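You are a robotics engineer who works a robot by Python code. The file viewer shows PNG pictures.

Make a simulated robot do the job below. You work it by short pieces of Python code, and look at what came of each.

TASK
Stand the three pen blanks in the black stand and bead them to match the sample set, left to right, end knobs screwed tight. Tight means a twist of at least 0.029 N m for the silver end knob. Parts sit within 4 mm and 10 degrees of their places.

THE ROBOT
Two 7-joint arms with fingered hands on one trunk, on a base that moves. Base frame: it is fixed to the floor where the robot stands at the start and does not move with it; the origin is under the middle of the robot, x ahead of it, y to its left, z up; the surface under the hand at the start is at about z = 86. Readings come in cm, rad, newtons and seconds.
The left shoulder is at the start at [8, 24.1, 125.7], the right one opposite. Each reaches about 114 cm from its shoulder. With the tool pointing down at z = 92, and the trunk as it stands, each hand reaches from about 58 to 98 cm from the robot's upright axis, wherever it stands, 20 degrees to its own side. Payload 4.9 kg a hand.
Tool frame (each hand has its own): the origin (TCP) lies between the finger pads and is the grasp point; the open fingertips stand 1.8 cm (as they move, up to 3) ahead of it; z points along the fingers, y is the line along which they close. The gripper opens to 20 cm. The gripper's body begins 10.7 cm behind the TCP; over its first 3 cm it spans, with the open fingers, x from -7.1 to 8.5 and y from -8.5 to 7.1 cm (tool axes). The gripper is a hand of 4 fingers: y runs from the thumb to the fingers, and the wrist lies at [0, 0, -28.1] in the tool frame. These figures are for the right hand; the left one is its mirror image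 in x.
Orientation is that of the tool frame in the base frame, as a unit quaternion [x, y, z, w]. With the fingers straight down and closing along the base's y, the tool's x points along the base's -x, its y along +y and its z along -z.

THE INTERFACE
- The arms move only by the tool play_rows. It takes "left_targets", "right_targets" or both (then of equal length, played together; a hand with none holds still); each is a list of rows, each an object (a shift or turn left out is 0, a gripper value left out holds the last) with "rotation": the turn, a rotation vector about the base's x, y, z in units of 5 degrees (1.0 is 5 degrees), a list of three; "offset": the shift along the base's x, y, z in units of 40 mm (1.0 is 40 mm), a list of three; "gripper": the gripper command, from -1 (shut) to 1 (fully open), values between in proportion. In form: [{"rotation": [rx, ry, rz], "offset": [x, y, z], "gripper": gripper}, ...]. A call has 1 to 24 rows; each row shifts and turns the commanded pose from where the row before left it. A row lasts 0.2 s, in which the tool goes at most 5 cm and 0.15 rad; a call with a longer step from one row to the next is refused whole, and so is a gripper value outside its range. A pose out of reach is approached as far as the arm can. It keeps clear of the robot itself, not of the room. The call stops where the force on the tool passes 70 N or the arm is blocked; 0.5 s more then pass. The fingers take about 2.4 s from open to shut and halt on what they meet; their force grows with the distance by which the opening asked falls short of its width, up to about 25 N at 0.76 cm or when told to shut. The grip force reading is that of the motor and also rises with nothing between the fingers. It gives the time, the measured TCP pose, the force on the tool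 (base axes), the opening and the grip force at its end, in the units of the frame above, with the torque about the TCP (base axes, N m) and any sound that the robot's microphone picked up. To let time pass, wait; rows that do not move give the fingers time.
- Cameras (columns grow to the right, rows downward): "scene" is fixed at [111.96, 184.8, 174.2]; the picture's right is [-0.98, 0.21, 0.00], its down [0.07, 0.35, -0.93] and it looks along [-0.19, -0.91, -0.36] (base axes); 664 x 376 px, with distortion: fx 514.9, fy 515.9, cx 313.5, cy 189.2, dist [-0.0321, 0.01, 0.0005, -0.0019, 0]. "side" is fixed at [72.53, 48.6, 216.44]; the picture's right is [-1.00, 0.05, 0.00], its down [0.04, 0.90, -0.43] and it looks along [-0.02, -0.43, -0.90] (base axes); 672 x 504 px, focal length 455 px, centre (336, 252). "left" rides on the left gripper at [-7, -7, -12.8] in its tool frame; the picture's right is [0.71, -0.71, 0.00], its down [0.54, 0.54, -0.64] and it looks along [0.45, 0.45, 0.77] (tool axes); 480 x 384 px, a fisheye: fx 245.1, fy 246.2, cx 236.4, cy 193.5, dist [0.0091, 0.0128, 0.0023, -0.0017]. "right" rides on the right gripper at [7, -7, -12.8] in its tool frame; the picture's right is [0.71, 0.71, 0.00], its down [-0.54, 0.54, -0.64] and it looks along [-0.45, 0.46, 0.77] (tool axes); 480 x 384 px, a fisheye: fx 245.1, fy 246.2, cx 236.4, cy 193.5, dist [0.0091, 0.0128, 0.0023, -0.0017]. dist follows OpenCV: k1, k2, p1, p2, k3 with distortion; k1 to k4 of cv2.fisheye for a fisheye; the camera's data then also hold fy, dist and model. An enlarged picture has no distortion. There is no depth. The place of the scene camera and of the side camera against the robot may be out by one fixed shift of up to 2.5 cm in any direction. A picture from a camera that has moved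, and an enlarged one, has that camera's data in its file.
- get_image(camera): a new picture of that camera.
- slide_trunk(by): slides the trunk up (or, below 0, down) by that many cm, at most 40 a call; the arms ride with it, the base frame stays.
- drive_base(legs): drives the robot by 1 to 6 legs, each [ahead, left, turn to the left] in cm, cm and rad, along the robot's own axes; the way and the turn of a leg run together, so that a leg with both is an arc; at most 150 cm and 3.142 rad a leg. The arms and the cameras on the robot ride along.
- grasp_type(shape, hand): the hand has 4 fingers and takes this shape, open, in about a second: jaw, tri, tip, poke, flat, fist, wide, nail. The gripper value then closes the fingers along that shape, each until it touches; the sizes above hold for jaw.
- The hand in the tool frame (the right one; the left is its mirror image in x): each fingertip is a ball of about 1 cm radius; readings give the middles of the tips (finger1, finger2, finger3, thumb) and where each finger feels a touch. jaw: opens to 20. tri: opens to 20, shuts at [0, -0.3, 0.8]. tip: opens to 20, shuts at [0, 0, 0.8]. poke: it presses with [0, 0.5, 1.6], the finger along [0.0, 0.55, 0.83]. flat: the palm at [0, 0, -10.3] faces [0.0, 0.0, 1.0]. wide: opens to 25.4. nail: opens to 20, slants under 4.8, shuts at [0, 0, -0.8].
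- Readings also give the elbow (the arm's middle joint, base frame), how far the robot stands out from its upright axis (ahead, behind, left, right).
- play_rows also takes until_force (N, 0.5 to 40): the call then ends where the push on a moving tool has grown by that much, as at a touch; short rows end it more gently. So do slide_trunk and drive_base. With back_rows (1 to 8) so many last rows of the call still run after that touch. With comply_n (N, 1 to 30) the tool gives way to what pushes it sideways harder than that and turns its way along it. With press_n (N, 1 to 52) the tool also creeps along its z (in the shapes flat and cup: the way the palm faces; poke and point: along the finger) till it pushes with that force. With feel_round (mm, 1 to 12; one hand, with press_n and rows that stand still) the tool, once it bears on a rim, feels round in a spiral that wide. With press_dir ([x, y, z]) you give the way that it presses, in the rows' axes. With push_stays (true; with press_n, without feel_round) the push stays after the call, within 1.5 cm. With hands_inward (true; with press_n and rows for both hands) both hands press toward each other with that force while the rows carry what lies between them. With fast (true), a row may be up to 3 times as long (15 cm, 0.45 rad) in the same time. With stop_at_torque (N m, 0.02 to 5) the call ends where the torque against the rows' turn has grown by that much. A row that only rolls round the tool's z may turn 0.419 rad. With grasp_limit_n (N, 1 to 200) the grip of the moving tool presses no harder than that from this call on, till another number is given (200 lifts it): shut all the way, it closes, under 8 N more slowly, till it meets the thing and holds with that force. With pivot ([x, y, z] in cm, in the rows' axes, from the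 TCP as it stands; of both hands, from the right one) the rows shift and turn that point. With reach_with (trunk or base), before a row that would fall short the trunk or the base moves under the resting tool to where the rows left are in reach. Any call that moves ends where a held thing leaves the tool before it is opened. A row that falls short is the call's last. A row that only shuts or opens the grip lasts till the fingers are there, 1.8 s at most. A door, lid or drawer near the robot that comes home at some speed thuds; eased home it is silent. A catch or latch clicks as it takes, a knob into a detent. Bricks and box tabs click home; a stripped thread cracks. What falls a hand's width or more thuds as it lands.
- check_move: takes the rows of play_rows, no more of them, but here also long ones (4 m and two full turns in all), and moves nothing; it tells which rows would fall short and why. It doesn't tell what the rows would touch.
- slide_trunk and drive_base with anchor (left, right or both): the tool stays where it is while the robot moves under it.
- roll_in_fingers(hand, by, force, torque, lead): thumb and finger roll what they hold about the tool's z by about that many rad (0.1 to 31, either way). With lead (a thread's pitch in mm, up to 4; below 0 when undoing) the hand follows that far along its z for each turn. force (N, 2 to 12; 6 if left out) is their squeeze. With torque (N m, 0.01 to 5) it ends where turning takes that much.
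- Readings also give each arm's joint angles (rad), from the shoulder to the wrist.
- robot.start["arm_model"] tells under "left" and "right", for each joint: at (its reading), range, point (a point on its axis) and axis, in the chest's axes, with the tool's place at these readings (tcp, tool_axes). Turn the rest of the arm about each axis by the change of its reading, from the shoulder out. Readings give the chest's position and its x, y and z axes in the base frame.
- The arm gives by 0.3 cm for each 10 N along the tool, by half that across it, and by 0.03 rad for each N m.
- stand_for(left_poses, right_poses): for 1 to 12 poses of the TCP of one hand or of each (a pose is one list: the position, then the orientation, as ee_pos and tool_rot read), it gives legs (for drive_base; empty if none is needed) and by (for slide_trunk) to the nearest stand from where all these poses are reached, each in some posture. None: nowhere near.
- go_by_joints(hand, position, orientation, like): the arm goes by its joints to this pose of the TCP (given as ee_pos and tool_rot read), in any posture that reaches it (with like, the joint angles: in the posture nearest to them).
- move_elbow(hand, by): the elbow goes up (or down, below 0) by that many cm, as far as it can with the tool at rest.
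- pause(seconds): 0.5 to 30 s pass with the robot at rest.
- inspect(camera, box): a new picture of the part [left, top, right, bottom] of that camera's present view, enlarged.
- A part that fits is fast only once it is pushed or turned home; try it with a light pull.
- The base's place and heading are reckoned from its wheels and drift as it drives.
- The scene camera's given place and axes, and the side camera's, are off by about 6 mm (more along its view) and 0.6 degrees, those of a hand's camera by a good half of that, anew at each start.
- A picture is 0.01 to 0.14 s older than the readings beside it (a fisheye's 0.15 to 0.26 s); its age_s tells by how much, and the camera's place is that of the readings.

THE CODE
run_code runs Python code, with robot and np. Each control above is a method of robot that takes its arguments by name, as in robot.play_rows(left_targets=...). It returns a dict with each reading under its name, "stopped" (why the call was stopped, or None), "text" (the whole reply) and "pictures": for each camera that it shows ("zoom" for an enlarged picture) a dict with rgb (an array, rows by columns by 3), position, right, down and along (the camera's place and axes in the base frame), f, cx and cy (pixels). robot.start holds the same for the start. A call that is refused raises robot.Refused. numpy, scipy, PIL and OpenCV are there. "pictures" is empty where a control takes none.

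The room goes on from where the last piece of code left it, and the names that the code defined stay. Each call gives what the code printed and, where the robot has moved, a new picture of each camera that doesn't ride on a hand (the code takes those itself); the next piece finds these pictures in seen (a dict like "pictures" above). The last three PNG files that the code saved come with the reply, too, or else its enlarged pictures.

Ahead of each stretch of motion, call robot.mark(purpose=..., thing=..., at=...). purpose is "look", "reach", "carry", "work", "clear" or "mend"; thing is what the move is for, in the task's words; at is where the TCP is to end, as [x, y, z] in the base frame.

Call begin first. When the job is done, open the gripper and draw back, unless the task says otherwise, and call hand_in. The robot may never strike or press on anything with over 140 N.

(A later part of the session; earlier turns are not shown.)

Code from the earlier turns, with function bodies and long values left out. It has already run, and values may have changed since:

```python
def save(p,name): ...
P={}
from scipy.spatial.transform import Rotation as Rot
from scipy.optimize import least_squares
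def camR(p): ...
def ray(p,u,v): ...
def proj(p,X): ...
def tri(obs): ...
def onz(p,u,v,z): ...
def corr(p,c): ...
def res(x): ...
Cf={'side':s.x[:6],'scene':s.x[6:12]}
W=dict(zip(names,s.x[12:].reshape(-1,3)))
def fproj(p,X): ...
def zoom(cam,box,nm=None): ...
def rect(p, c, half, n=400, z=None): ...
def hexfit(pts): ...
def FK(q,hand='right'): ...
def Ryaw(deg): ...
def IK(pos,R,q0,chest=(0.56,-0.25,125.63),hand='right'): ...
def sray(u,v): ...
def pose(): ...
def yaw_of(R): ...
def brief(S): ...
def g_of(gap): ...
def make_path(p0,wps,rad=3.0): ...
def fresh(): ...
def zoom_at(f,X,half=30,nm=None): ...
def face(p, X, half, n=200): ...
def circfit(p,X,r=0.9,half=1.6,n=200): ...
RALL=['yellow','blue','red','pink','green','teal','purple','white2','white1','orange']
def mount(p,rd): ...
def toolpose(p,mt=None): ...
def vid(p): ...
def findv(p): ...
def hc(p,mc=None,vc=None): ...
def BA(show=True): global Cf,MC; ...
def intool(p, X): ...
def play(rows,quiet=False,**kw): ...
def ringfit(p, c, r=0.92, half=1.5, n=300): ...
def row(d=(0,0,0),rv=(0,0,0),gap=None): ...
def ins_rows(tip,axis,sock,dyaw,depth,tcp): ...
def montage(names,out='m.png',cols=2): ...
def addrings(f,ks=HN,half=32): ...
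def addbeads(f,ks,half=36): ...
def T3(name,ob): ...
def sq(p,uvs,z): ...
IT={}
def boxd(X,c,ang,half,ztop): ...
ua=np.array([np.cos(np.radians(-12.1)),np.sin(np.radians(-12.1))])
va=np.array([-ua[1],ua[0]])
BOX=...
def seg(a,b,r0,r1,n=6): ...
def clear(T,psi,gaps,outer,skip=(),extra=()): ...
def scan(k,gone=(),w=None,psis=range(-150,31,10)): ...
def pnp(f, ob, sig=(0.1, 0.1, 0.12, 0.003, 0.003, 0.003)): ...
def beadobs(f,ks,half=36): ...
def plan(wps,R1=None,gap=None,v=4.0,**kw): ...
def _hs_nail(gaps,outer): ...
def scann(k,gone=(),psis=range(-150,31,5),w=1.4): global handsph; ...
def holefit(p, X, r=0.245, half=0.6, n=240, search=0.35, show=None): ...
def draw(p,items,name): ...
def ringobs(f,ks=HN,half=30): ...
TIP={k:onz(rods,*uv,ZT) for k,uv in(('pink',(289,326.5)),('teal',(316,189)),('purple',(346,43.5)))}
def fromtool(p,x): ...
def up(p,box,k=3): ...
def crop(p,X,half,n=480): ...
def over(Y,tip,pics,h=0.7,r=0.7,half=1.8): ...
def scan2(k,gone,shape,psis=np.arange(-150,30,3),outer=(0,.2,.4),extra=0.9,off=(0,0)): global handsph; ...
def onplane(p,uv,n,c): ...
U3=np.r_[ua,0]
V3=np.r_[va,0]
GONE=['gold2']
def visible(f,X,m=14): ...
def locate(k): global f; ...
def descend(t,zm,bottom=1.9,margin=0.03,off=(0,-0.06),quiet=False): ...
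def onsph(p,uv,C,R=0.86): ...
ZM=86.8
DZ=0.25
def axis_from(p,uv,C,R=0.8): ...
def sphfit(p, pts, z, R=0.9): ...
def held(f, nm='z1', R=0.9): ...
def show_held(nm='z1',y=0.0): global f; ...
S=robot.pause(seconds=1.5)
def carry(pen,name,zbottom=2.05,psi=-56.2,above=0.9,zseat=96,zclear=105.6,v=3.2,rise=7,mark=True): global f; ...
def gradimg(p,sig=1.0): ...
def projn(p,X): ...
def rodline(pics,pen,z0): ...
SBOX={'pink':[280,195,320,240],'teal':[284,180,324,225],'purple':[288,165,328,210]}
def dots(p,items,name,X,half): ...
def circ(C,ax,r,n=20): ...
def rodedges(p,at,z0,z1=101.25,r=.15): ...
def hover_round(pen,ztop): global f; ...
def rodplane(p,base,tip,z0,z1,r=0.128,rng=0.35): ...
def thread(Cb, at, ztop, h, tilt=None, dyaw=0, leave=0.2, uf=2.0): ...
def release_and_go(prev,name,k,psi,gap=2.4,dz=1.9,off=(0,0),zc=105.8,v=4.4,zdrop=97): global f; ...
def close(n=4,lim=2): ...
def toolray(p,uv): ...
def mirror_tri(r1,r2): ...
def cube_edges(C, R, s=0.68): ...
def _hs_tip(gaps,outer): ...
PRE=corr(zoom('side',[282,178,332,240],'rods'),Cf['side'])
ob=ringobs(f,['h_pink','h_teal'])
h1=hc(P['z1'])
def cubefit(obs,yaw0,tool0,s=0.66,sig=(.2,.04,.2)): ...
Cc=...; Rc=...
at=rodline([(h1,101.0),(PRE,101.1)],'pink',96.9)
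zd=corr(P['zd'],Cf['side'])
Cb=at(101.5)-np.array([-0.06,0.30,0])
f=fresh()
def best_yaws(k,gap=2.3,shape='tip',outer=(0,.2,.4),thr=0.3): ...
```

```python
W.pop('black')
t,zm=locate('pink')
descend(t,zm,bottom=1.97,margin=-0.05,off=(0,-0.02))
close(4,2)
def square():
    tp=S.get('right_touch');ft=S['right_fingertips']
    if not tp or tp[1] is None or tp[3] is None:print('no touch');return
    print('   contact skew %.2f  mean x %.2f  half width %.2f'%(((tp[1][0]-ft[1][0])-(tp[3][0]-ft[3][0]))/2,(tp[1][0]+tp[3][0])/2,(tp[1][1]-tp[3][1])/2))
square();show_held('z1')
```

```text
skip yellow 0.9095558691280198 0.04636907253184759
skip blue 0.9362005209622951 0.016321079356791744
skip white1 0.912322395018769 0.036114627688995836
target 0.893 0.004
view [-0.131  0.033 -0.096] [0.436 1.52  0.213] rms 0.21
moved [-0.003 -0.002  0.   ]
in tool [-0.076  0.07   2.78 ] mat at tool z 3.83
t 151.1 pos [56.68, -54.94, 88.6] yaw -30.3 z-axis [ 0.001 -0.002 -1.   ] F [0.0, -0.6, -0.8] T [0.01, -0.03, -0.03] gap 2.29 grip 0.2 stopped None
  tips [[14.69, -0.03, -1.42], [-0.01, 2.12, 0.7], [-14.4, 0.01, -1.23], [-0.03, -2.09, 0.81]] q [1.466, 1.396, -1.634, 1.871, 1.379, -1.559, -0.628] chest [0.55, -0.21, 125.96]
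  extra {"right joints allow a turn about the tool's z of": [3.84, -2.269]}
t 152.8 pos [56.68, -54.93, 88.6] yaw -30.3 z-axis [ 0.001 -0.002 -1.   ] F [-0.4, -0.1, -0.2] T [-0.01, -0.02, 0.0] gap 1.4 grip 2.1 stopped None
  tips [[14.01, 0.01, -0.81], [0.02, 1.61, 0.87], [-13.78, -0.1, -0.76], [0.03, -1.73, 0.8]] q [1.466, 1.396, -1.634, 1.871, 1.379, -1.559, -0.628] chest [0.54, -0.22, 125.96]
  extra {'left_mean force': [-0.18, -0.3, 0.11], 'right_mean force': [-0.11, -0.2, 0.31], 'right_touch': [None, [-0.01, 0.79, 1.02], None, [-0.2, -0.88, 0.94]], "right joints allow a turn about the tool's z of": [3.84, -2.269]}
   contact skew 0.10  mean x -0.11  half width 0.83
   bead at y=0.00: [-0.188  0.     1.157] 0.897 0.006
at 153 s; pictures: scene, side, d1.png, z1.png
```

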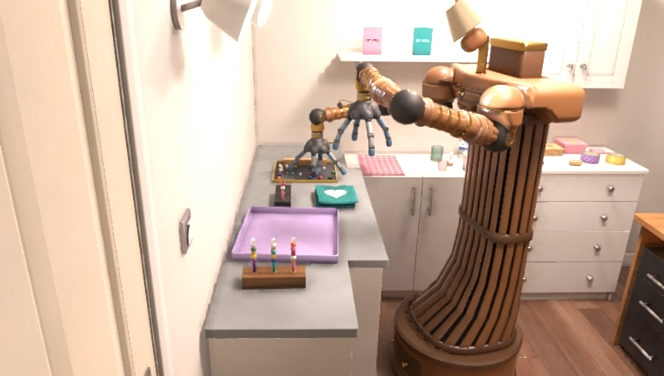

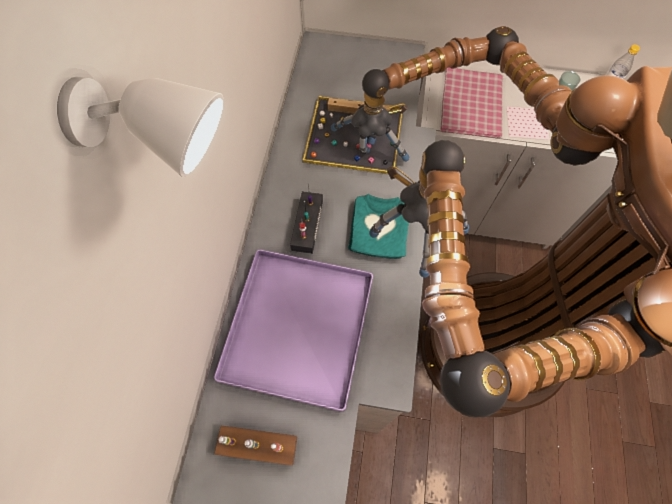

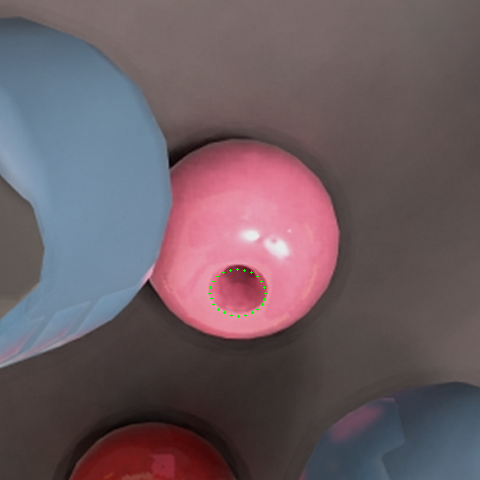

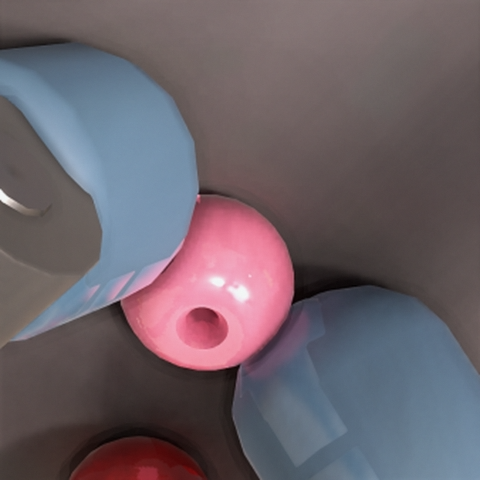

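```python
print(clear(np.r_[IT['pink']['c'][:2],ZM+1.95],-46,(1.3,2.0),(0,.2,.4),['pink']+GONE))
p0,R0=pose();d=R0.apply([-0.13,-0.03,0]);d[2]=0
play([row([0,0,0.001],gap=1.95),row([0,0,0.001]),row(d/2,[0,0,np.radians(-8)]),row(d/2+[0,0,-0.04],[0,0,np.radians(-8)])])
t,zm=locate('pink')
```

```text
[(0.47, 'red'), (0.34, 'rim-u')]
t 154.5 pos [56.81, -55.11, 88.44] yaw -46.3 z-axis [-0.001 -0.002 -1.   ] F [-0.3, 0.9, -0.7] T [-0.02, -0.03, 0.02] gap 1.94 grip 0.0 stopped None
  tips [[14.34, 0.0, -0.94], [-0.05, 1.89, 0.78], [-14.27, -0.04, -1.14], [0.04, -1.88, 0.82]] q [1.463, 1.382, -1.623, 1.862, 1.372, -1.574, -0.356] chest [0.54, -0.22, 126.0]
  extra {"right joints allow a turn about the tool's z of": [3.491, -2.618]}
skip yellow 0.8765208404590438 0.03892890215358355
skip blue 0.9087939333991211 0.044024618828648526
skip white1 0.8733817907680408 0.04486657978518914
target 0.894 0.005
view [-0.042 -0.113  0.045] [-1.551  1.16  12.844] rms 2.24
moved [-0.018 -0.107  0.   ]
in tool [ 0.088 -0.118  0.948] mat at tool z 2.0
at 154 s; pictures: scene, side, d1.png
```

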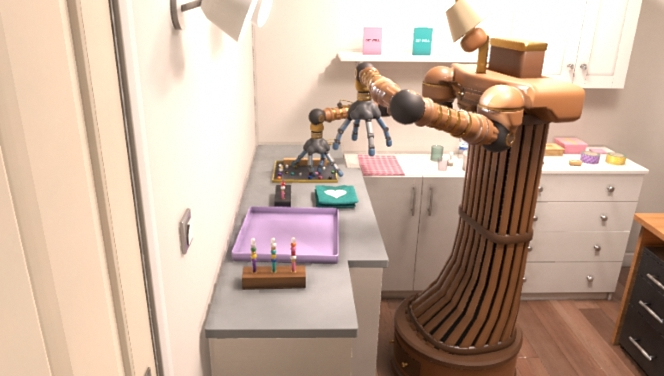

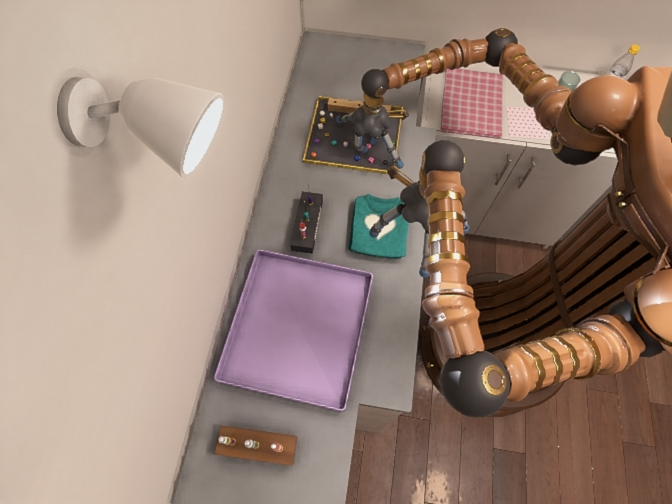

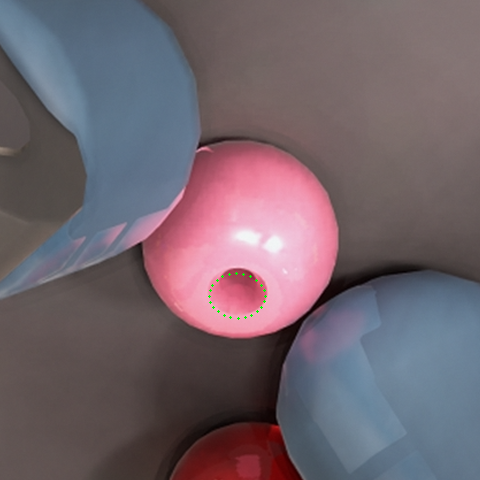

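```python
close(3,2);square();show_held('z1')
```

```text
t 155.7 pos [56.82, -55.09, 88.46] yaw -46.2 z-axis [-0.003 -0.001 -1.   ] F [0.2, 0.7, 0.6] T [0.0, 0.04, -0.03] gap 1.29 grip 2.8 stopped None
  tips [[13.74, -0.01, -0.46], [0.0, 1.55, 0.82], [-13.93, -0.12, -0.69], [0.02, -1.62, 0.81]] q [1.463, 1.384, -1.623, 1.862, 1.374, -1.574, -0.36] chest [0.54, -0.21, 126.0]
  extra {'left_mean force': [0.18, 0.17, -0.06], 'right_mean force': [0.28, 0.18, 0.44], 'right_touch': [None, [-0.05, 0.78, 1.02], None, [-0.01, -0.73, 1.05]], "right joints allow a turn about the tool's z of": [3.491, -2.618]}
   contact skew -0.01  mean x -0.03  half width 0.76
   bead at y=0.00: [-0.02  0.    1.08] 0.9 0.005
at 156 s; pictures: scene, side, z1.png
```

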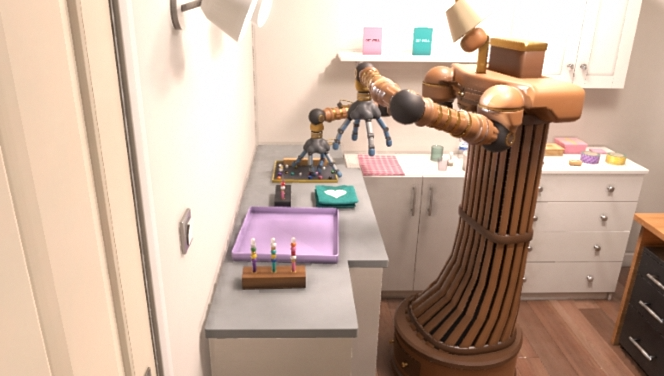

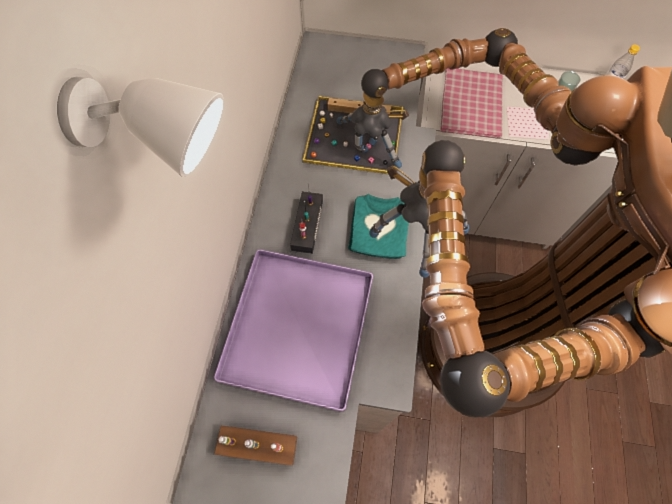

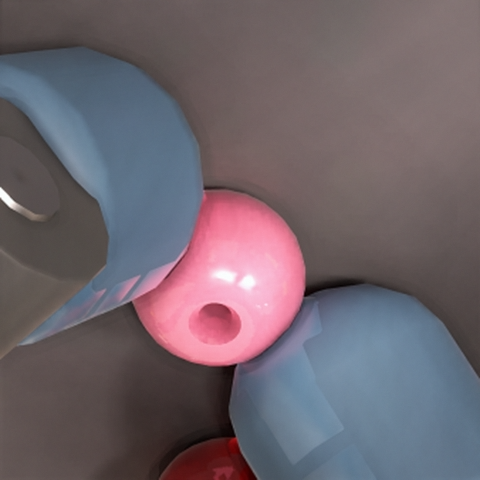

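```python
GONE.append('pink')
PRE=corr(zoom('side',[282,178,332,240],'rods'),Cf['side'])
carry('pink','pink round bead',above=1.0,v=3.5)
square()
C,ah,at=hover_round('pink',97.8)
```

```text
t 159.7 pos [80.1, -18.56, 104.33] yaw -56.5 z-axis [ 0.004 -0.    -1.   ] F [-0.2, -0.3, 0.4] T [-0.03, -0.03, 0.02] gap 1.29 grip 1.8 stopped None
  tips [[14.11, -0.09, -0.79], [0.0, 1.55, 0.82], [-13.55, 0.02, -0.49], [0.02, -1.62, 0.81]] q [0.574, 1.611, -1.459, 1.372, 1.578, -1.684, 0.213] chest [0.78, -0.09, 125.59]
  extra {'right_touch': [None, [0.01, 0.79, 1.0], None, [0.01, -0.86, 1.0]], "right joints allow a turn about the tool's z of": [2.793, -3.142]}
   contact skew 0.01  mean x 0.01  half width 0.82
view [-0.026  0.003 -0.051] [0.188 0.916 1.841] rms 0.32
centre [ 80.166 -18.653 103.292] fit [0.901 0.008 0.9   0.012] [0.012 0.012] tool [-0.072  0.036  1.195]
axis hand [-0.013 -0.008  1.   ] side [-0.013 -0.017  1.   ] 1.92 2.0
rod tip [ 79.868 -18.335 101.5  ] at stack [ 79.934 -18.351  97.8  ] socket [ 80.062 -18.381  90.68 ] [ 80.027 -18.389  90.676]
at 160 s; pictures: scene, side, rods.png, m.png
```

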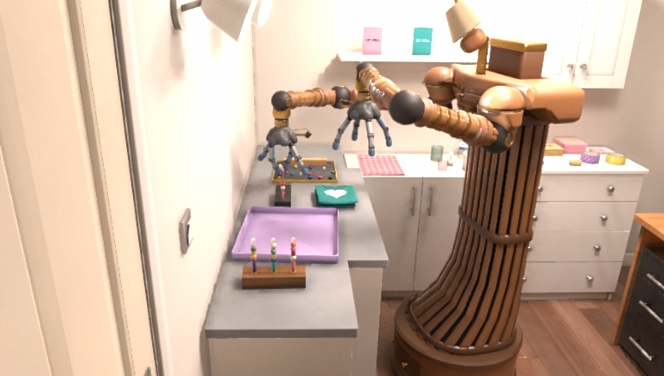

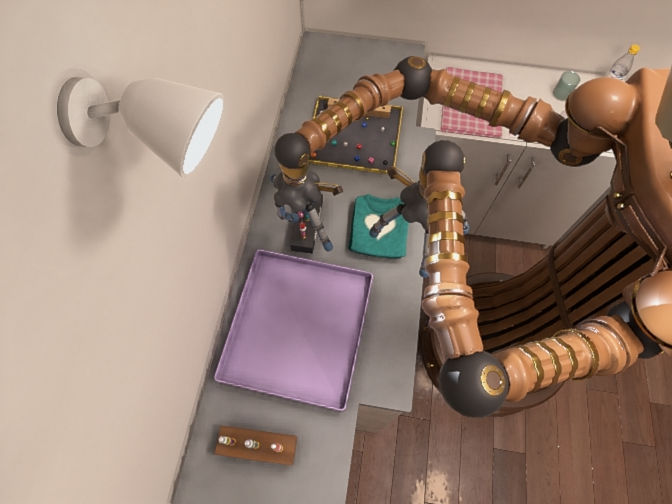

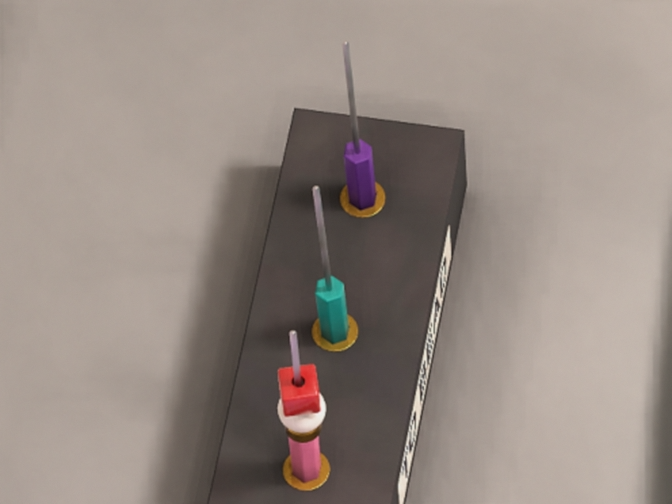

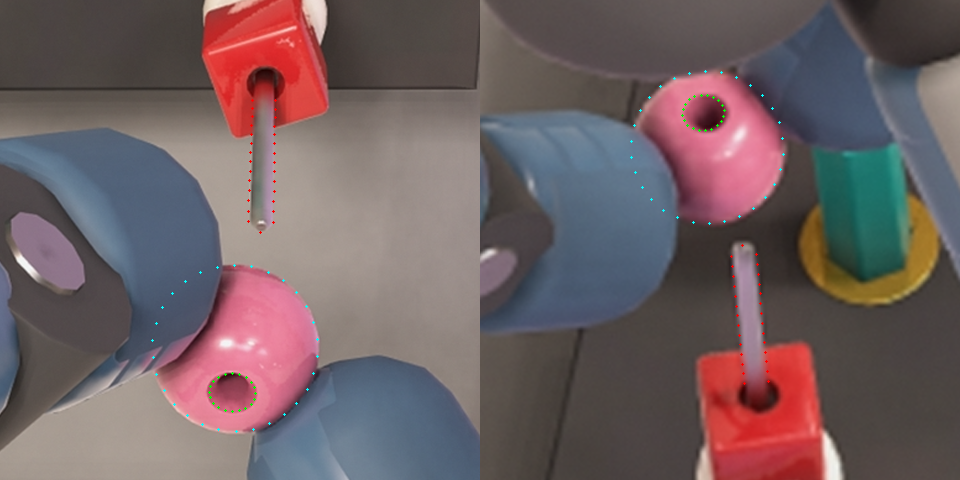

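```python
Xt,e=tri([(P['o0'],265,82),(P['o1'],279,395)]);print('stack top',Xt,e)
print(sq(P['o0'],[(203,53),(299,22),(331,113),(233,138)],Xt[2]))
TIP['pink']=at(101.5)
thread(C-0.8*ah,at,Xt[2],1.6,leave=0.15)
f=fresh();zoom('right',[195,125,275,225],'z1')
```

```text
stack top [ 79.894 -18.353  97.711] [np.float64(0.038263694200611494), np.float64(0.03826369420058398)]
(array([ 79.871, -18.309]), np.float64(6.505483490595656), np.float64(1.3589620378530776))
15 rows; shift [-0.309  0.311  0.   ] turn [0. 0. 0.] down 4.63
t 163.0 pos [79.71, -18.3, 99.73] yaw -56.5 z-axis [ 0.005  0.002 -1.   ] F [0.4, -0.4, 1.1] T [0.02, -0.01, -0.02] gap 1.3 grip 2.3 stopped None
  tips [[14.11, -0.09, -0.79], [0.0, 1.55, 0.82], [-13.55, 0.02, -0.49], [0.02, -1.62, 0.81]] q [0.581, 1.559, -1.496, 1.398, 1.534, -1.637, 0.229] chest [0.7, -0.1, 125.63]
  extra {'right_touch': [None, [0.02, 0.82, 1.01], None, [-0.02, -0.82, 1.04]], "right joints allow a turn about the tool's z of": [2.793, -3.142]}
went down 4.60
at 163 s; pictures: scene, side, z1.png
```

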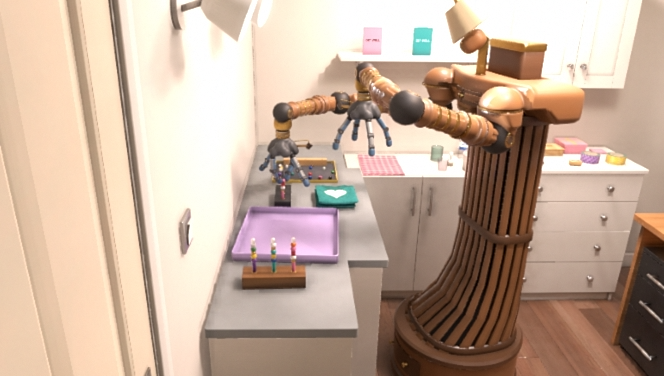

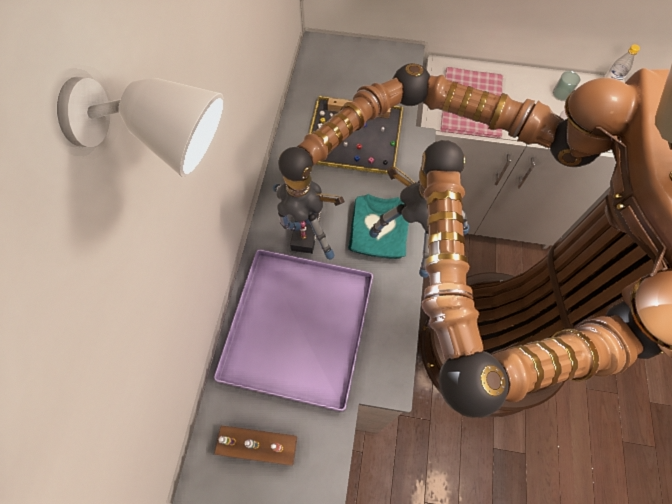

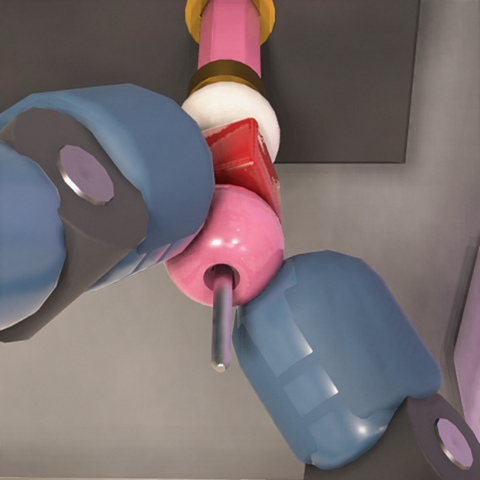

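```python
BOX['rim+u']=(ua*88.65+va*-47,-12.1,(.2,15),87.95);BOX['rim+v']=(ua*72.85+va*-32.2,-12.1,(16,.2),87.95)
o=scan2('orange',GONE,'tip',extra=0.65)
print([(int(x[1]),x[2][0][0],x[2][0][1],x[2][1][0]) for x in o if x[0]>-0.3])
```

```text
[(-150, -0.11, 'rim+v', 0.47), (-147, -0.05, 'rim+v', 1.05), (-144, 0.02, 'rim+v', 1.66), (-141, 0.02, 'rim+u', 2.29), (-138, -0.04, 'rim+u', 2.71), (-135, -0.09, 'rim+u', 2.85), (-132, -0.14, 'rim+u', 2.46), (-129, -0.18, 'rim+u', 2.14), (-126, -0.21, 'rim+u', 1.88), (-123, -0.24, 'rim+u', 1.71), (-120, -0.26, 'rim+u', 1.64), (-117, -0.28, 'rim+u', 1.42), (-114, -0.29, 'rim+u', 0.79), (-90, -0.29, 'rim+u', 0.01), (-87, -0.28, 'rim+u', 0.04), (-84, -0.26, 'rim+u', 0.34), (-81, -0.24, 'rim+u', 0.83), (-78, -0.21, 'rim+u', 1.38), (-75, -0.17, 'rim+u', 1.95), (-72, -0.13, 'rim+u', 2.53), (-69, -0.09, 'rim+u', 3.1), (-66, -0.04, 'rim+u', 3.66), (-63, 0.02, 'rim+u', 4.14), (-60, 0.01, 'rim+v', 4.42), (-57, -0.06, 'rim+v', 3.86), (-54, -0.12, 'rim+v', 3.34), (-51, -0.17, 'rim+v', 2.84), (-48, -0.22, 'rim+v', 2.38), (-45, -0.26, 'rim+v', 1.95), (-42, -0.29, 'rim+v', 1.55), (18, -0.29, 'rim+v', -0.25), (27, -0.17, 'rim+v', -0.01)]
at 163 s; pictures: none, as the robot has not moved
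```

```python
release_and_go('pink round bead','orange round bead','orange',-62,gap=2.0)
t,zm=locate('orange');zoom('right',[185,115,305,235],'z1')
```

```text
t 167.6 pos [76.43, -52.04, 90.2] yaw -61.8 z-axis [ 0.001 -0.005 -1.   ] F [-0.8, -0.4, 0.5] T [-0.02, 0.02, -0.04] gap 2.02 grip 0.1 stopped None
  tips [[14.59, 0.01, -1.31], [-0.08, 2.03, 0.77], [-14.47, 0.05, -1.13], [-0.03, -2.06, 0.81]] q [1.009, 1.436, -1.545, 1.293, 1.428, -1.555, -0.208] chest [0.61, -0.29, 125.87]
  extra {"right joints allow a turn about the tool's z of": [3.491, -2.793]}
skip purple 0.850378612262189 0.036445888869323095
target 0.887 0.004
view [ 0.031 -0.003  0.092] [ 0.494 -0.171 -1.389] rms 0.26
moved [-0.006  0.005  0.   ]
in tool [ 0.186 -0.192  2.78 ] mat at tool z 3.83
at 168 s; pictures: scene, side, d1.png, z1.png
```

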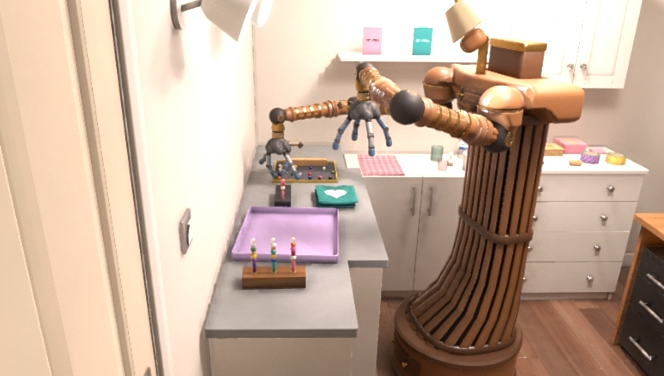

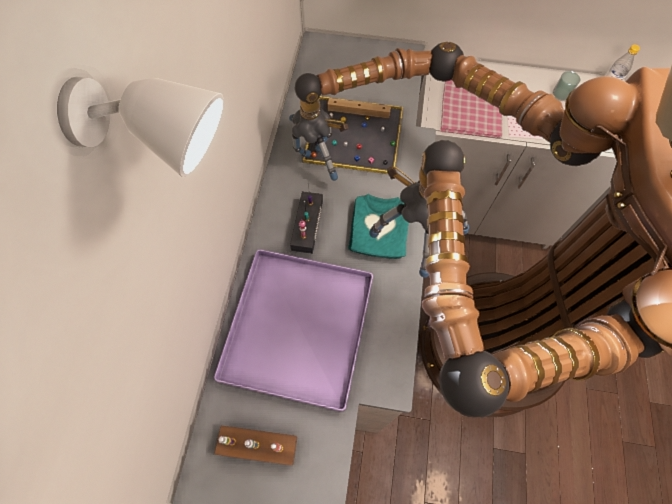

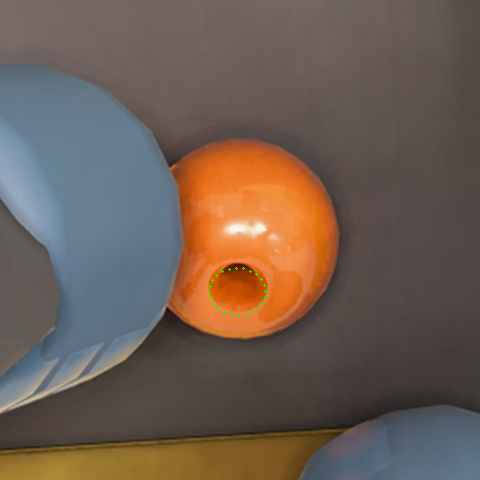

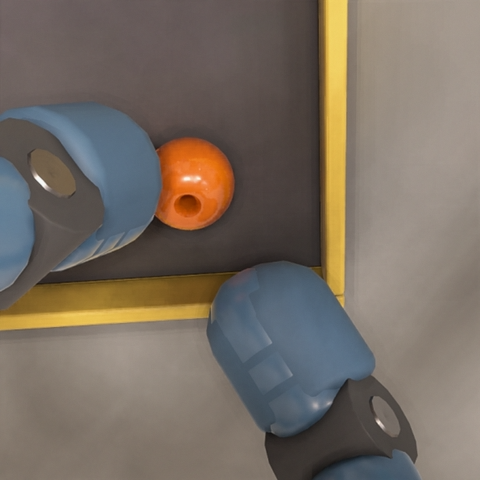

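```python
h1=hc(P['z1']);print('rim+u',[onz(h1,*uv,ZM)@U3 for uv in[(40,284),(235,272)]],'rim+v',[onz(h1,*uv,ZM)@V3 for uv in[(318,10),(321,260)]],W['orange']@U3,W['orange']@V3)
descend(t,zm,bottom=1.97,margin=-0.07,off=(0,0.05))
t,zm=locate('orange')
```

```text
rim+u [np.float64(88.48420432800629), np.float64(88.4723218359225)] rim+v [np.float64(-32.32943710156999), np.float64(-32.283666698036534)] 85.64338481169199 -34.92862406132098
t 169.2 pos [76.24, -52.06, 88.47] yaw -61.8 z-axis [ 0.002 -0.004 -1.   ] F [-0.5, 0.2, -0.6] T [0.01, 0.0, 0.02] gap 2.01 grip 0.0 stopped None
  tips [[14.59, 0.01, -1.31], [0.08, 1.9, 0.84], [-14.47, 0.05, -1.13], [-0.03, -2.06, 0.81]] q [1.012, 1.412, -1.555, 1.297, 1.407, -1.539, -0.206] chest [0.61, -0.29, 125.87]
  extra {'right_touch': [None, [0.28, 1.64, 1.87], None, None], "right joints allow a turn about the tool's z of": [3.316, -2.793]}
skip purple 0.8961725716130201 0.04977364859805944
target 0.897 0.004
view [ 0.021 -0.022 -0.111] [ 0.43  -0.313 -0.558] rms 0.16
moved [0.    0.005 0.   ]
in tool [-0.024  0.032  0.851] mat at tool z 1.9
at 169 s; pictures: scene, side, d1.png
```

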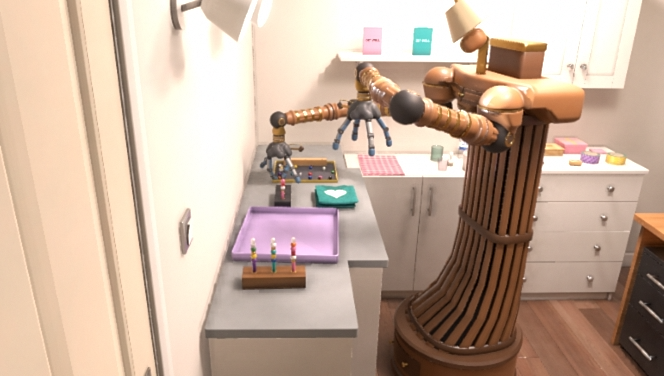

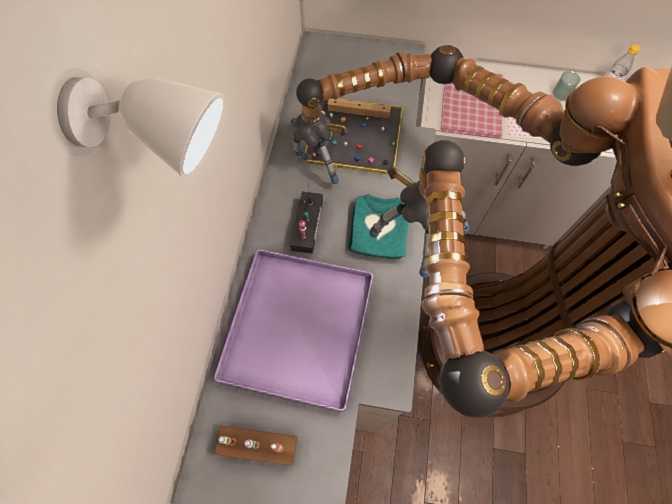

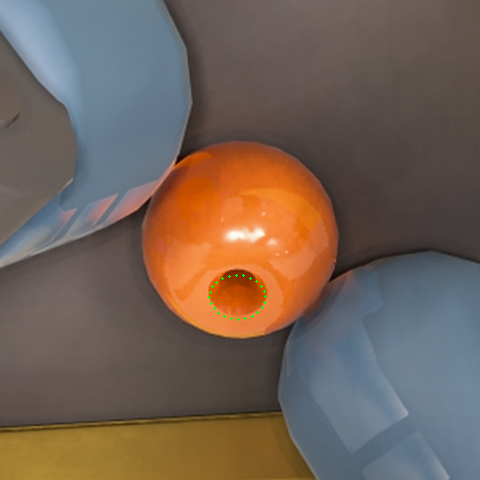

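```python
close(3,2);square();show_held('z1')
```

```text
t 170.5 pos [76.28, -52.05, 88.45] yaw -61.8 z-axis [ 0.001 -0.005 -1.   ] F [0.1, 0.6, 1.5] T [-0.02, -0.03, 0.03] gap 1.45 grip 1.7 stopped None
  tips [[13.8, 0.08, -0.76], [0.03, 1.6, 0.84], [-13.99, -0.12, -0.8], [0.0, -1.64, 0.78]] q [1.012, 1.412, -1.555, 1.293, 1.407, -1.539, -0.206] chest [0.61, -0.28, 125.87]
  extra {'left_mean force': [0.25, 0.0, -0.04], 'right_mean force': [-0.14, 0.17, 1.32], 'right_touch': [None, [-0.05, 1.03, 1.42], None, [-0.17, -0.89, 1.03]], "right joints allow a turn about the tool's z of": [3.316, -2.793]}
   contact skew 0.05  mean x -0.11  half width 0.96
   bead at y=0.00: [-0.198  0.     1.075] 0.895 0.008
at 171 s; pictures: scene, side, z1.png
```

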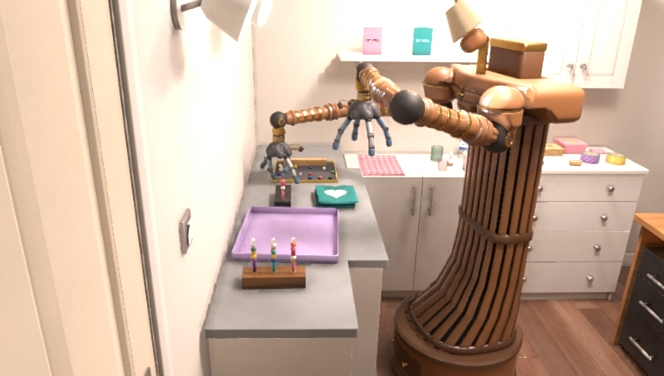

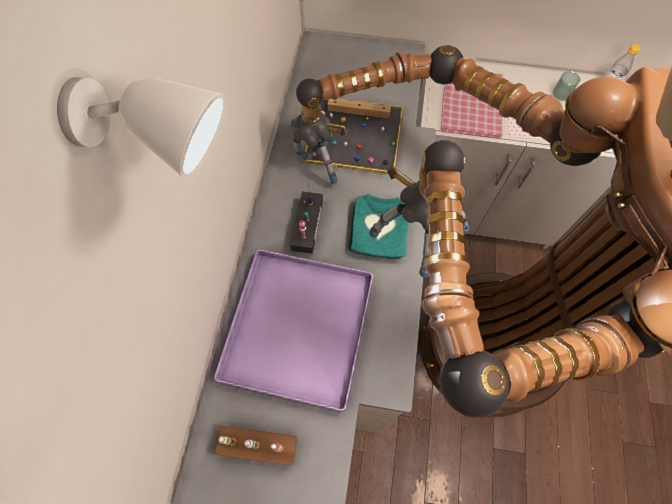

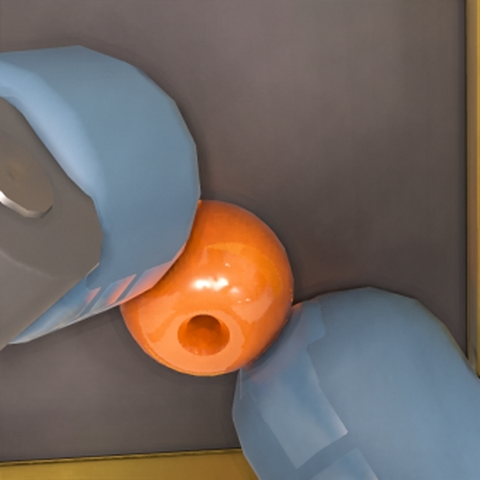

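```python
robot.mark(purpose='carry',thing='orange round bead',at=[79.9,-18.3,101.3])
p0,R0=pose();d=R0.apply([0,-1,0]);d[2]=0
play([row([0,0,0.12]),row(d*0.2+[0,0,0.08]),row(d*0.35),row(d*0.3),row(d*0.15)]);square();show_held('z1',y=-0.03)
```

```text
t 171.8 pos [75.44, -52.59, 88.67] yaw -62.0 z-axis [ 0.002 -0.004 -1.   ] F [0.1, -0.8, 0.3] T [0.02, 0.0, 0.01] gap 1.45 grip 2.1 stopped None
  tips [[13.75, -0.04, -0.67], [0.03, 1.6, 0.84], [-13.74, 0.02, -0.62], [0.0, -1.64, 0.78]] q [1.037, 1.428, -1.571, 1.325, 1.424, -1.532, -0.199] chest [0.52, -0.22, 125.56]
  extra {'right_touch': [None, [0.03, 0.84, 0.99], None, [-0.06, -0.94, 0.98]], "right joints allow a turn about the tool's z of": [3.491, -2.793]}
   contact skew 0.03  mean x -0.01  half width 0.89
   bead at y=-0.03: [-0.21  -0.03   1.096] 0.896 0.006
at 172 s; pictures: scene, side, z1.png
```

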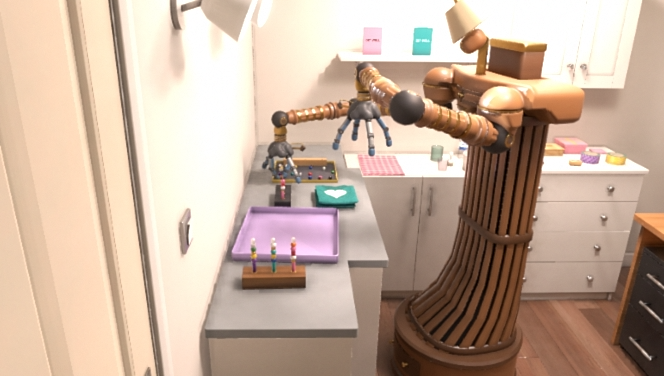

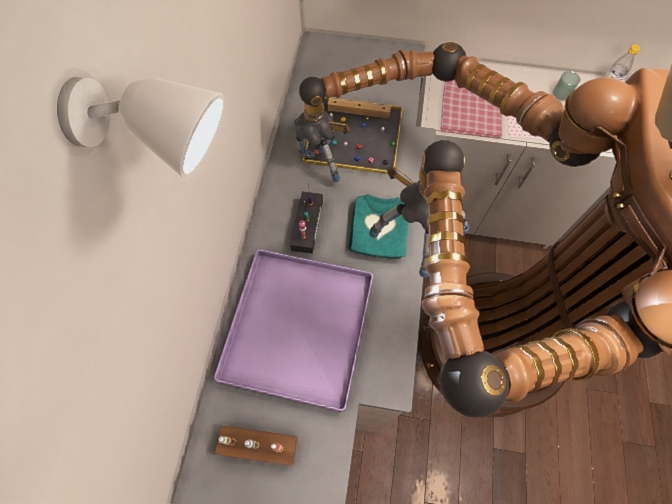

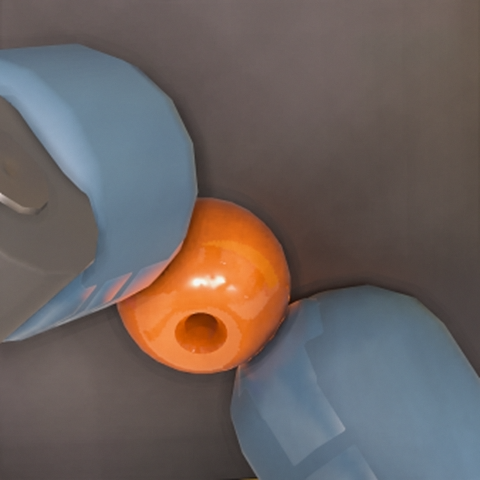

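```python
robot.mark(purpose='mend',thing='orange round bead',at=[75.5,-52.7,88.5])
p0,R0=pose();d=R0.apply([-0.17,-0.05,0]);d[2]=0
play([row([0,0,-0.14]),row([0,0,-0.001]),row([0,0,0.001],gap=1.95),row([0,0,0.001]),row(d/3,[0,0,np.radians(-6.5)]),row(d/3,[0,0,np.radians(-7)]),row(d/3,[0,0,np.radians(-6.5)])])
f=fresh();W['orange']=fromtool(f,[0,0,1.0]);W['orange'][2]=87.6
def locate_round(k):
    global f
    f=fresh();ks=[q for q in RALL if q not in GONE and q!=k and visible(f,W[q])]
    pnp(f,beadobs(f,ks));p=zoom_at(f,W[k],36);uv,rr,e=circfit(hc(p),W[k]);X=onz(hc(p),*uv,87.6);W[k]=X;IT[k]['c'][:2]=X[:2]
    draw(crop(hc(p),X,2.2),[(X+[0,0,.8],.245,(0,255,0))],'d1')
    t=intool(f,X);zm=intool(f,np.r_[X[:2],ZM])[2]+DZ;print('fit',round(rr,3),round(e,3),'in tool',t,'mat at',round(zm,2));return t,zm
t,zm=locate_round('orange')
```

```text
t 174.0 pos [75.31, -52.61, 88.52] yaw -81.9 z-axis [-0.006 -0.    -1.   ] F [0.2, 0.4, 0.3] T [-0.01, -0.05, -0.01] gap 1.94 grip 0.1 stopped None
  tips [[14.32, 0.03, -1.09], [-0.02, 1.88, 0.82], [-14.64, -0.02, -1.36], [-0.05, -1.97, 0.83]] q [1.035, 1.419, -1.56, 1.316, 1.419, -1.543, 0.14] chest [0.68, -0.23, 125.43]
  extra {'right_touch': [None, [-0.22, 1.76, 1.9], None, None], "right joints allow a turn about the tool's z of": [2.967, -3.142]}
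skip teal 0.8956356590131831 0.008313027383737459
skip white1 0.8704795974286874 0.03481038189240506
view [-0.037 -0.056 -0.014] [ 1.112  2.904 18.927] rms 0.56
fit 0.897 0.004 in tool [ 0.023 -0.082  0.839] mat at 1.89
at 174 s; pictures: scene, side, d1.png
```

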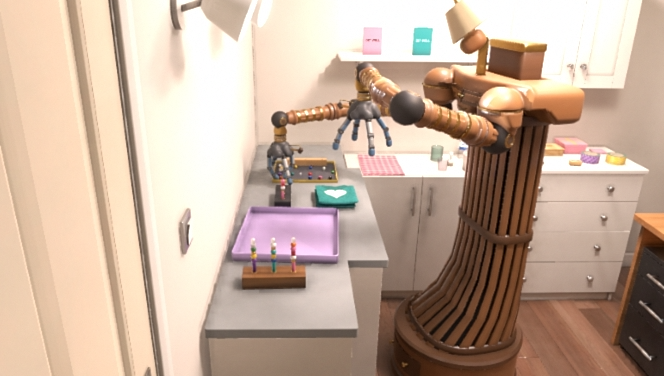

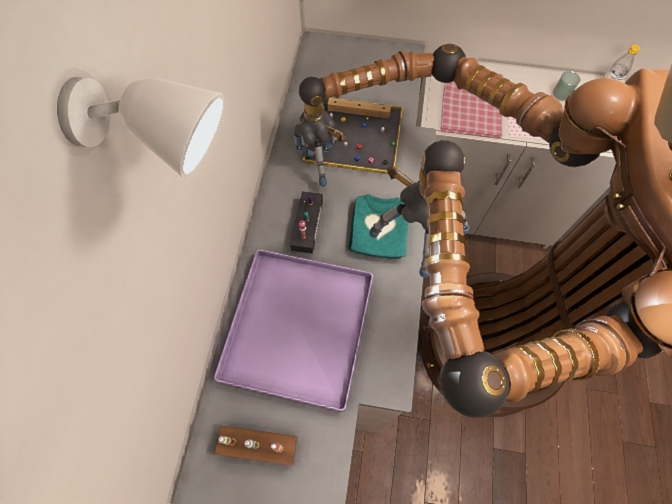

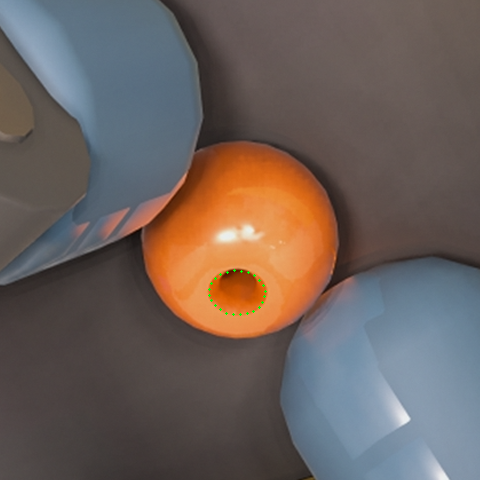

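```python
play([dict(row([0,0,0.04]),gripper=-1)]+[dict(row([0,0,0.001]),gripper=-1)]*2,grasp_limit_n=2);square();show_held('z1',y=-0.03)
```

```text
t 175.1 pos [75.36, -52.65, 88.43] yaw -81.8 z-axis [-0.003 -0.    -1.   ] F [0.6, -0.3, 0.3] T [0.01, -0.02, 0.0] gap 1.16 grip 1.7 stopped None
  tips [[13.58, -0.02, -0.54], [0.06, 1.69, 0.82], [-13.61, -0.02, -0.57], [-0.03, -1.55, 0.86]] q [1.033, 1.421, -1.559, 1.312, 1.421, -1.545, 0.134] chest [0.69, -0.25, 125.44]
  extra {'left_mean force': [-0.24, -0.01, -0.08], 'right_mean force': [-0.08, 0.36, 0.42], 'right_touch': [None, [-0.06, 0.88, 1.03], None, [0.01, -0.85, 1.16]], "right joints allow a turn about the tool's z of": [2.967, -3.142]}
   contact skew -0.08  mean x -0.02  half width 0.86
   bead at y=-0.03: [ 0.033 -0.03   0.896] 0.896 0.009
at 175 s; pictures: scene, side, z1.png
```

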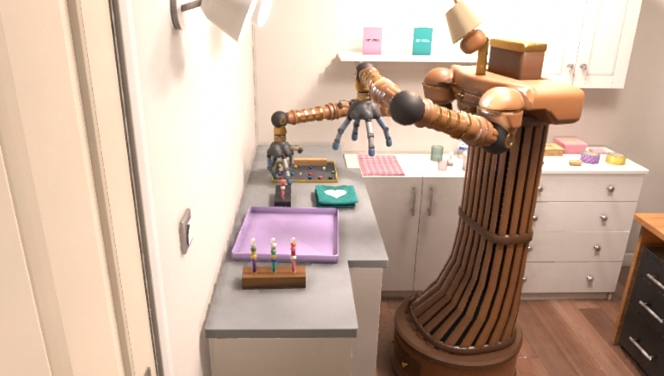

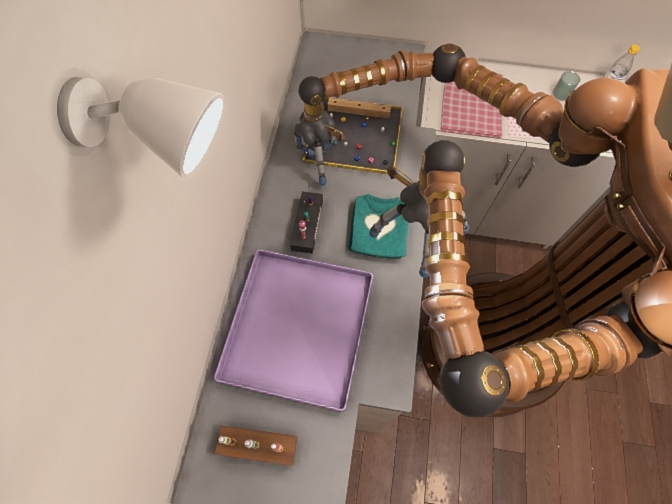

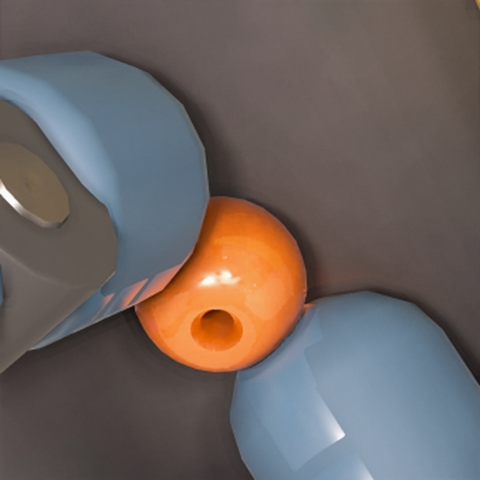

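```python
robot.mark(purpose='carry',thing='orange round bead',at=[79.9,-18.3,101.3])
play([row([0,0,0.15]),row([0,0,0.25])]);square();show_held('z1',y=0.0)
```

```text
t 175.8 pos [75.45, -52.76, 88.79] yaw -81.8 z-axis [-0.003 -0.    -1.   ] F [0.3, 0.1, -0.3] T [-0.03, 0.04, 0.0] gap 1.1 grip 2.5 stopped None
  tips [[13.45, -0.01, -0.45], [0.06, 1.69, 0.82], [-13.52, 0.02, -0.45], [-0.03, -1.55, 0.86]] q [1.035, 1.424, -1.555, 1.318, 1.422, -1.548, 0.138] chest [0.68, -0.25, 125.44]
  extra {'right_touch': [None, [-0.15, 0.93, 0.93], None, [-0.02, -0.71, 1.01]], "right joints allow a turn about the tool's z of": [3.142, -3.142]}
   contact skew -0.11  mean x -0.08  half width 0.82
   bead at y=0.00: [0.021 0.    0.941] 0.894 0.008
at 176 s; pictures: scene, side, z1.png
```

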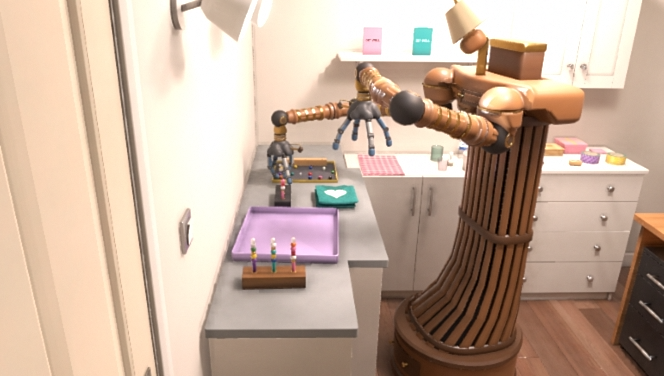

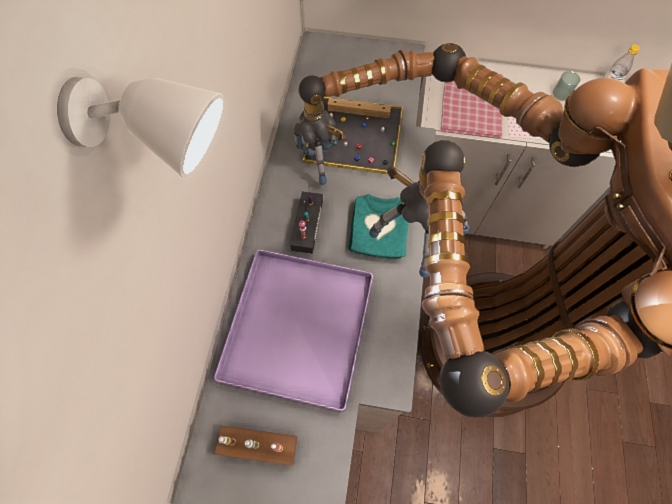

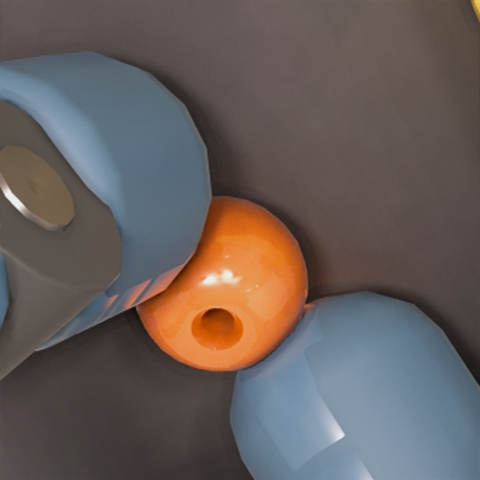

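```python
def square():
    tp=S.get('right_touch')
    if not tp or tp[1] is None or tp[3] is None:print('no touch');return
    print('   contact skew %.2f  mean x %.2f  half width %.2f  gap %.2f'%((tp[1][0]-tp[3][0])/2,(tp[1][0]+tp[3][0])/2,(tp[1][1]-tp[3][1])/2,S['right_finger_gap']))
GONE.append('orange')
p0,R0=pose();tip=TIP['pink'];T=np.array([tip[0],tip[1],101.5-DZ+1.1+2.05])
rows=plan([(p0[0],p0[1],103),(p0[0]+1,p0[1]+9,106),(T[0],T[1],106),T],Ryaw(-56.2),v=3.4,rad=3,turn=(0.12,0.6),v0=0.5,v1=0.5)
play(rows);square()
def hover_round(pen,ztop,z0=None):
    global f
    f=fresh();pnp(f,ringobs(f))
    X=fromtool(f,[0,0,1.0]);ph=hc(zoom('right',[195,120,275,210]));ps=corr(zoom('side',SBOX[pen]),Cf['side'])
    uv1,r1,e1=circfit(ph,X);X1=onz(ph,*uv1,X[2]);uv2,r2,e2=circfit(ps,X1,half=1.4)
    C,e=tri([(ph,*uv1),(ps,*uv2)]);print('centre',C,'fit',np.round([r1,e1,r2,e2],3),np.round(e,3),'tool',intool(f,C))
    Yh,s1=holefit(ph,C+[0,0,.8],search=.3);Ys,s2=holefit(ps,C+[0,0,.8],search=.3)
    ah=axis_from(ph,proj(ph,Yh),onz(ph,*uv1,C[2]))[0][0];as_=axis_from(ps,proj(ps,Ys),onz(ps,*uv2,C[2]))[0][0];print('axis hand',ah,'side',as_,round(s1,2),round(s2,2))
    at0=rodline([(ph,101.1),(ps,101.1)],pen,z0 or ztop+0.4);mid=at0((101.1+ztop+0.4)/2)
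    if ztop>97.5:
        b=W['h_'+pen];at=lambda z:b+(mid-b)*(z-b[2])/(mid[2]-b[2])
    else:at=at0
    print('rod tip',at(101.5),at0(101.5),'at stack',at(ztop),'socket',at0(90.68),W['h_'+pen]);TIP[pen]=at(101.5)
    for p,nm,a in((ph,'o0',ah),(ps,'o1',as_)):
        dots(p,[(circ(C,C-p['position'],.9,30),(0,255,255)),(circ(C+.8*ah,ah,.245),(0,255,0)),(rodedges(p,at,ztop+.3,r=.128),(0,0,255)),(circ(at(ztop),np.array([0,0,1.]),.245,12),(255,255,0))],nm,C-[0,0,2.2],2.9)
    montage(['o0','o1']);return C,ah,at
C,ah,at=hover_round('pink',99.3)
```

```text
t 179.6 pos [79.85, -18.29, 104.43] yaw -56.6 z-axis [-0.002 -0.004 -1.   ] F [0.7, 0.1, -1.1] T [0.02, 0.03, 0.01] gap 1.17 grip 1.7 stopped None
  tips [[13.45, -0.01, -0.45], [-0.05, 1.67, 0.87], [-13.52, 0.02, -0.45], [-0.01, -1.37, 0.74]] q [0.569, 1.606, -1.442, 1.374, 1.574, -1.703, 0.222] chest [0.7, 0.04, 125.31]
  extra {'right_touch': [None, [-0.14, 0.93, 0.99], None, [0.0, -0.69, 1.02]], "right joints allow a turn about the tool's z of": [2.793, -3.142]}
   contact skew -0.07  mean x -0.07  half width 0.81  gap 1.17
view [-0.053  0.012  0.112] [-0.789  0.776  0.176] rms 0.25
centre [ 80.013 -18.221 103.439] fit [0.891 0.01  0.898 0.016] [0.022 0.022] tool [-0.059  0.117  1.092]
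axis hand [0.054 0.039 0.998] side [0.021 0.027 0.999] 1.99 1.99
rod tip [ 79.884 -18.262 101.5  ] [ 79.882 -18.265 101.5  ] at stack [ 79.913 -18.288  99.3  ] socket [ 80.044 -18.36   90.68 ] [ 80.027 -18.389  90.676]
at 180 s; pictures: scene, side, m.png
```

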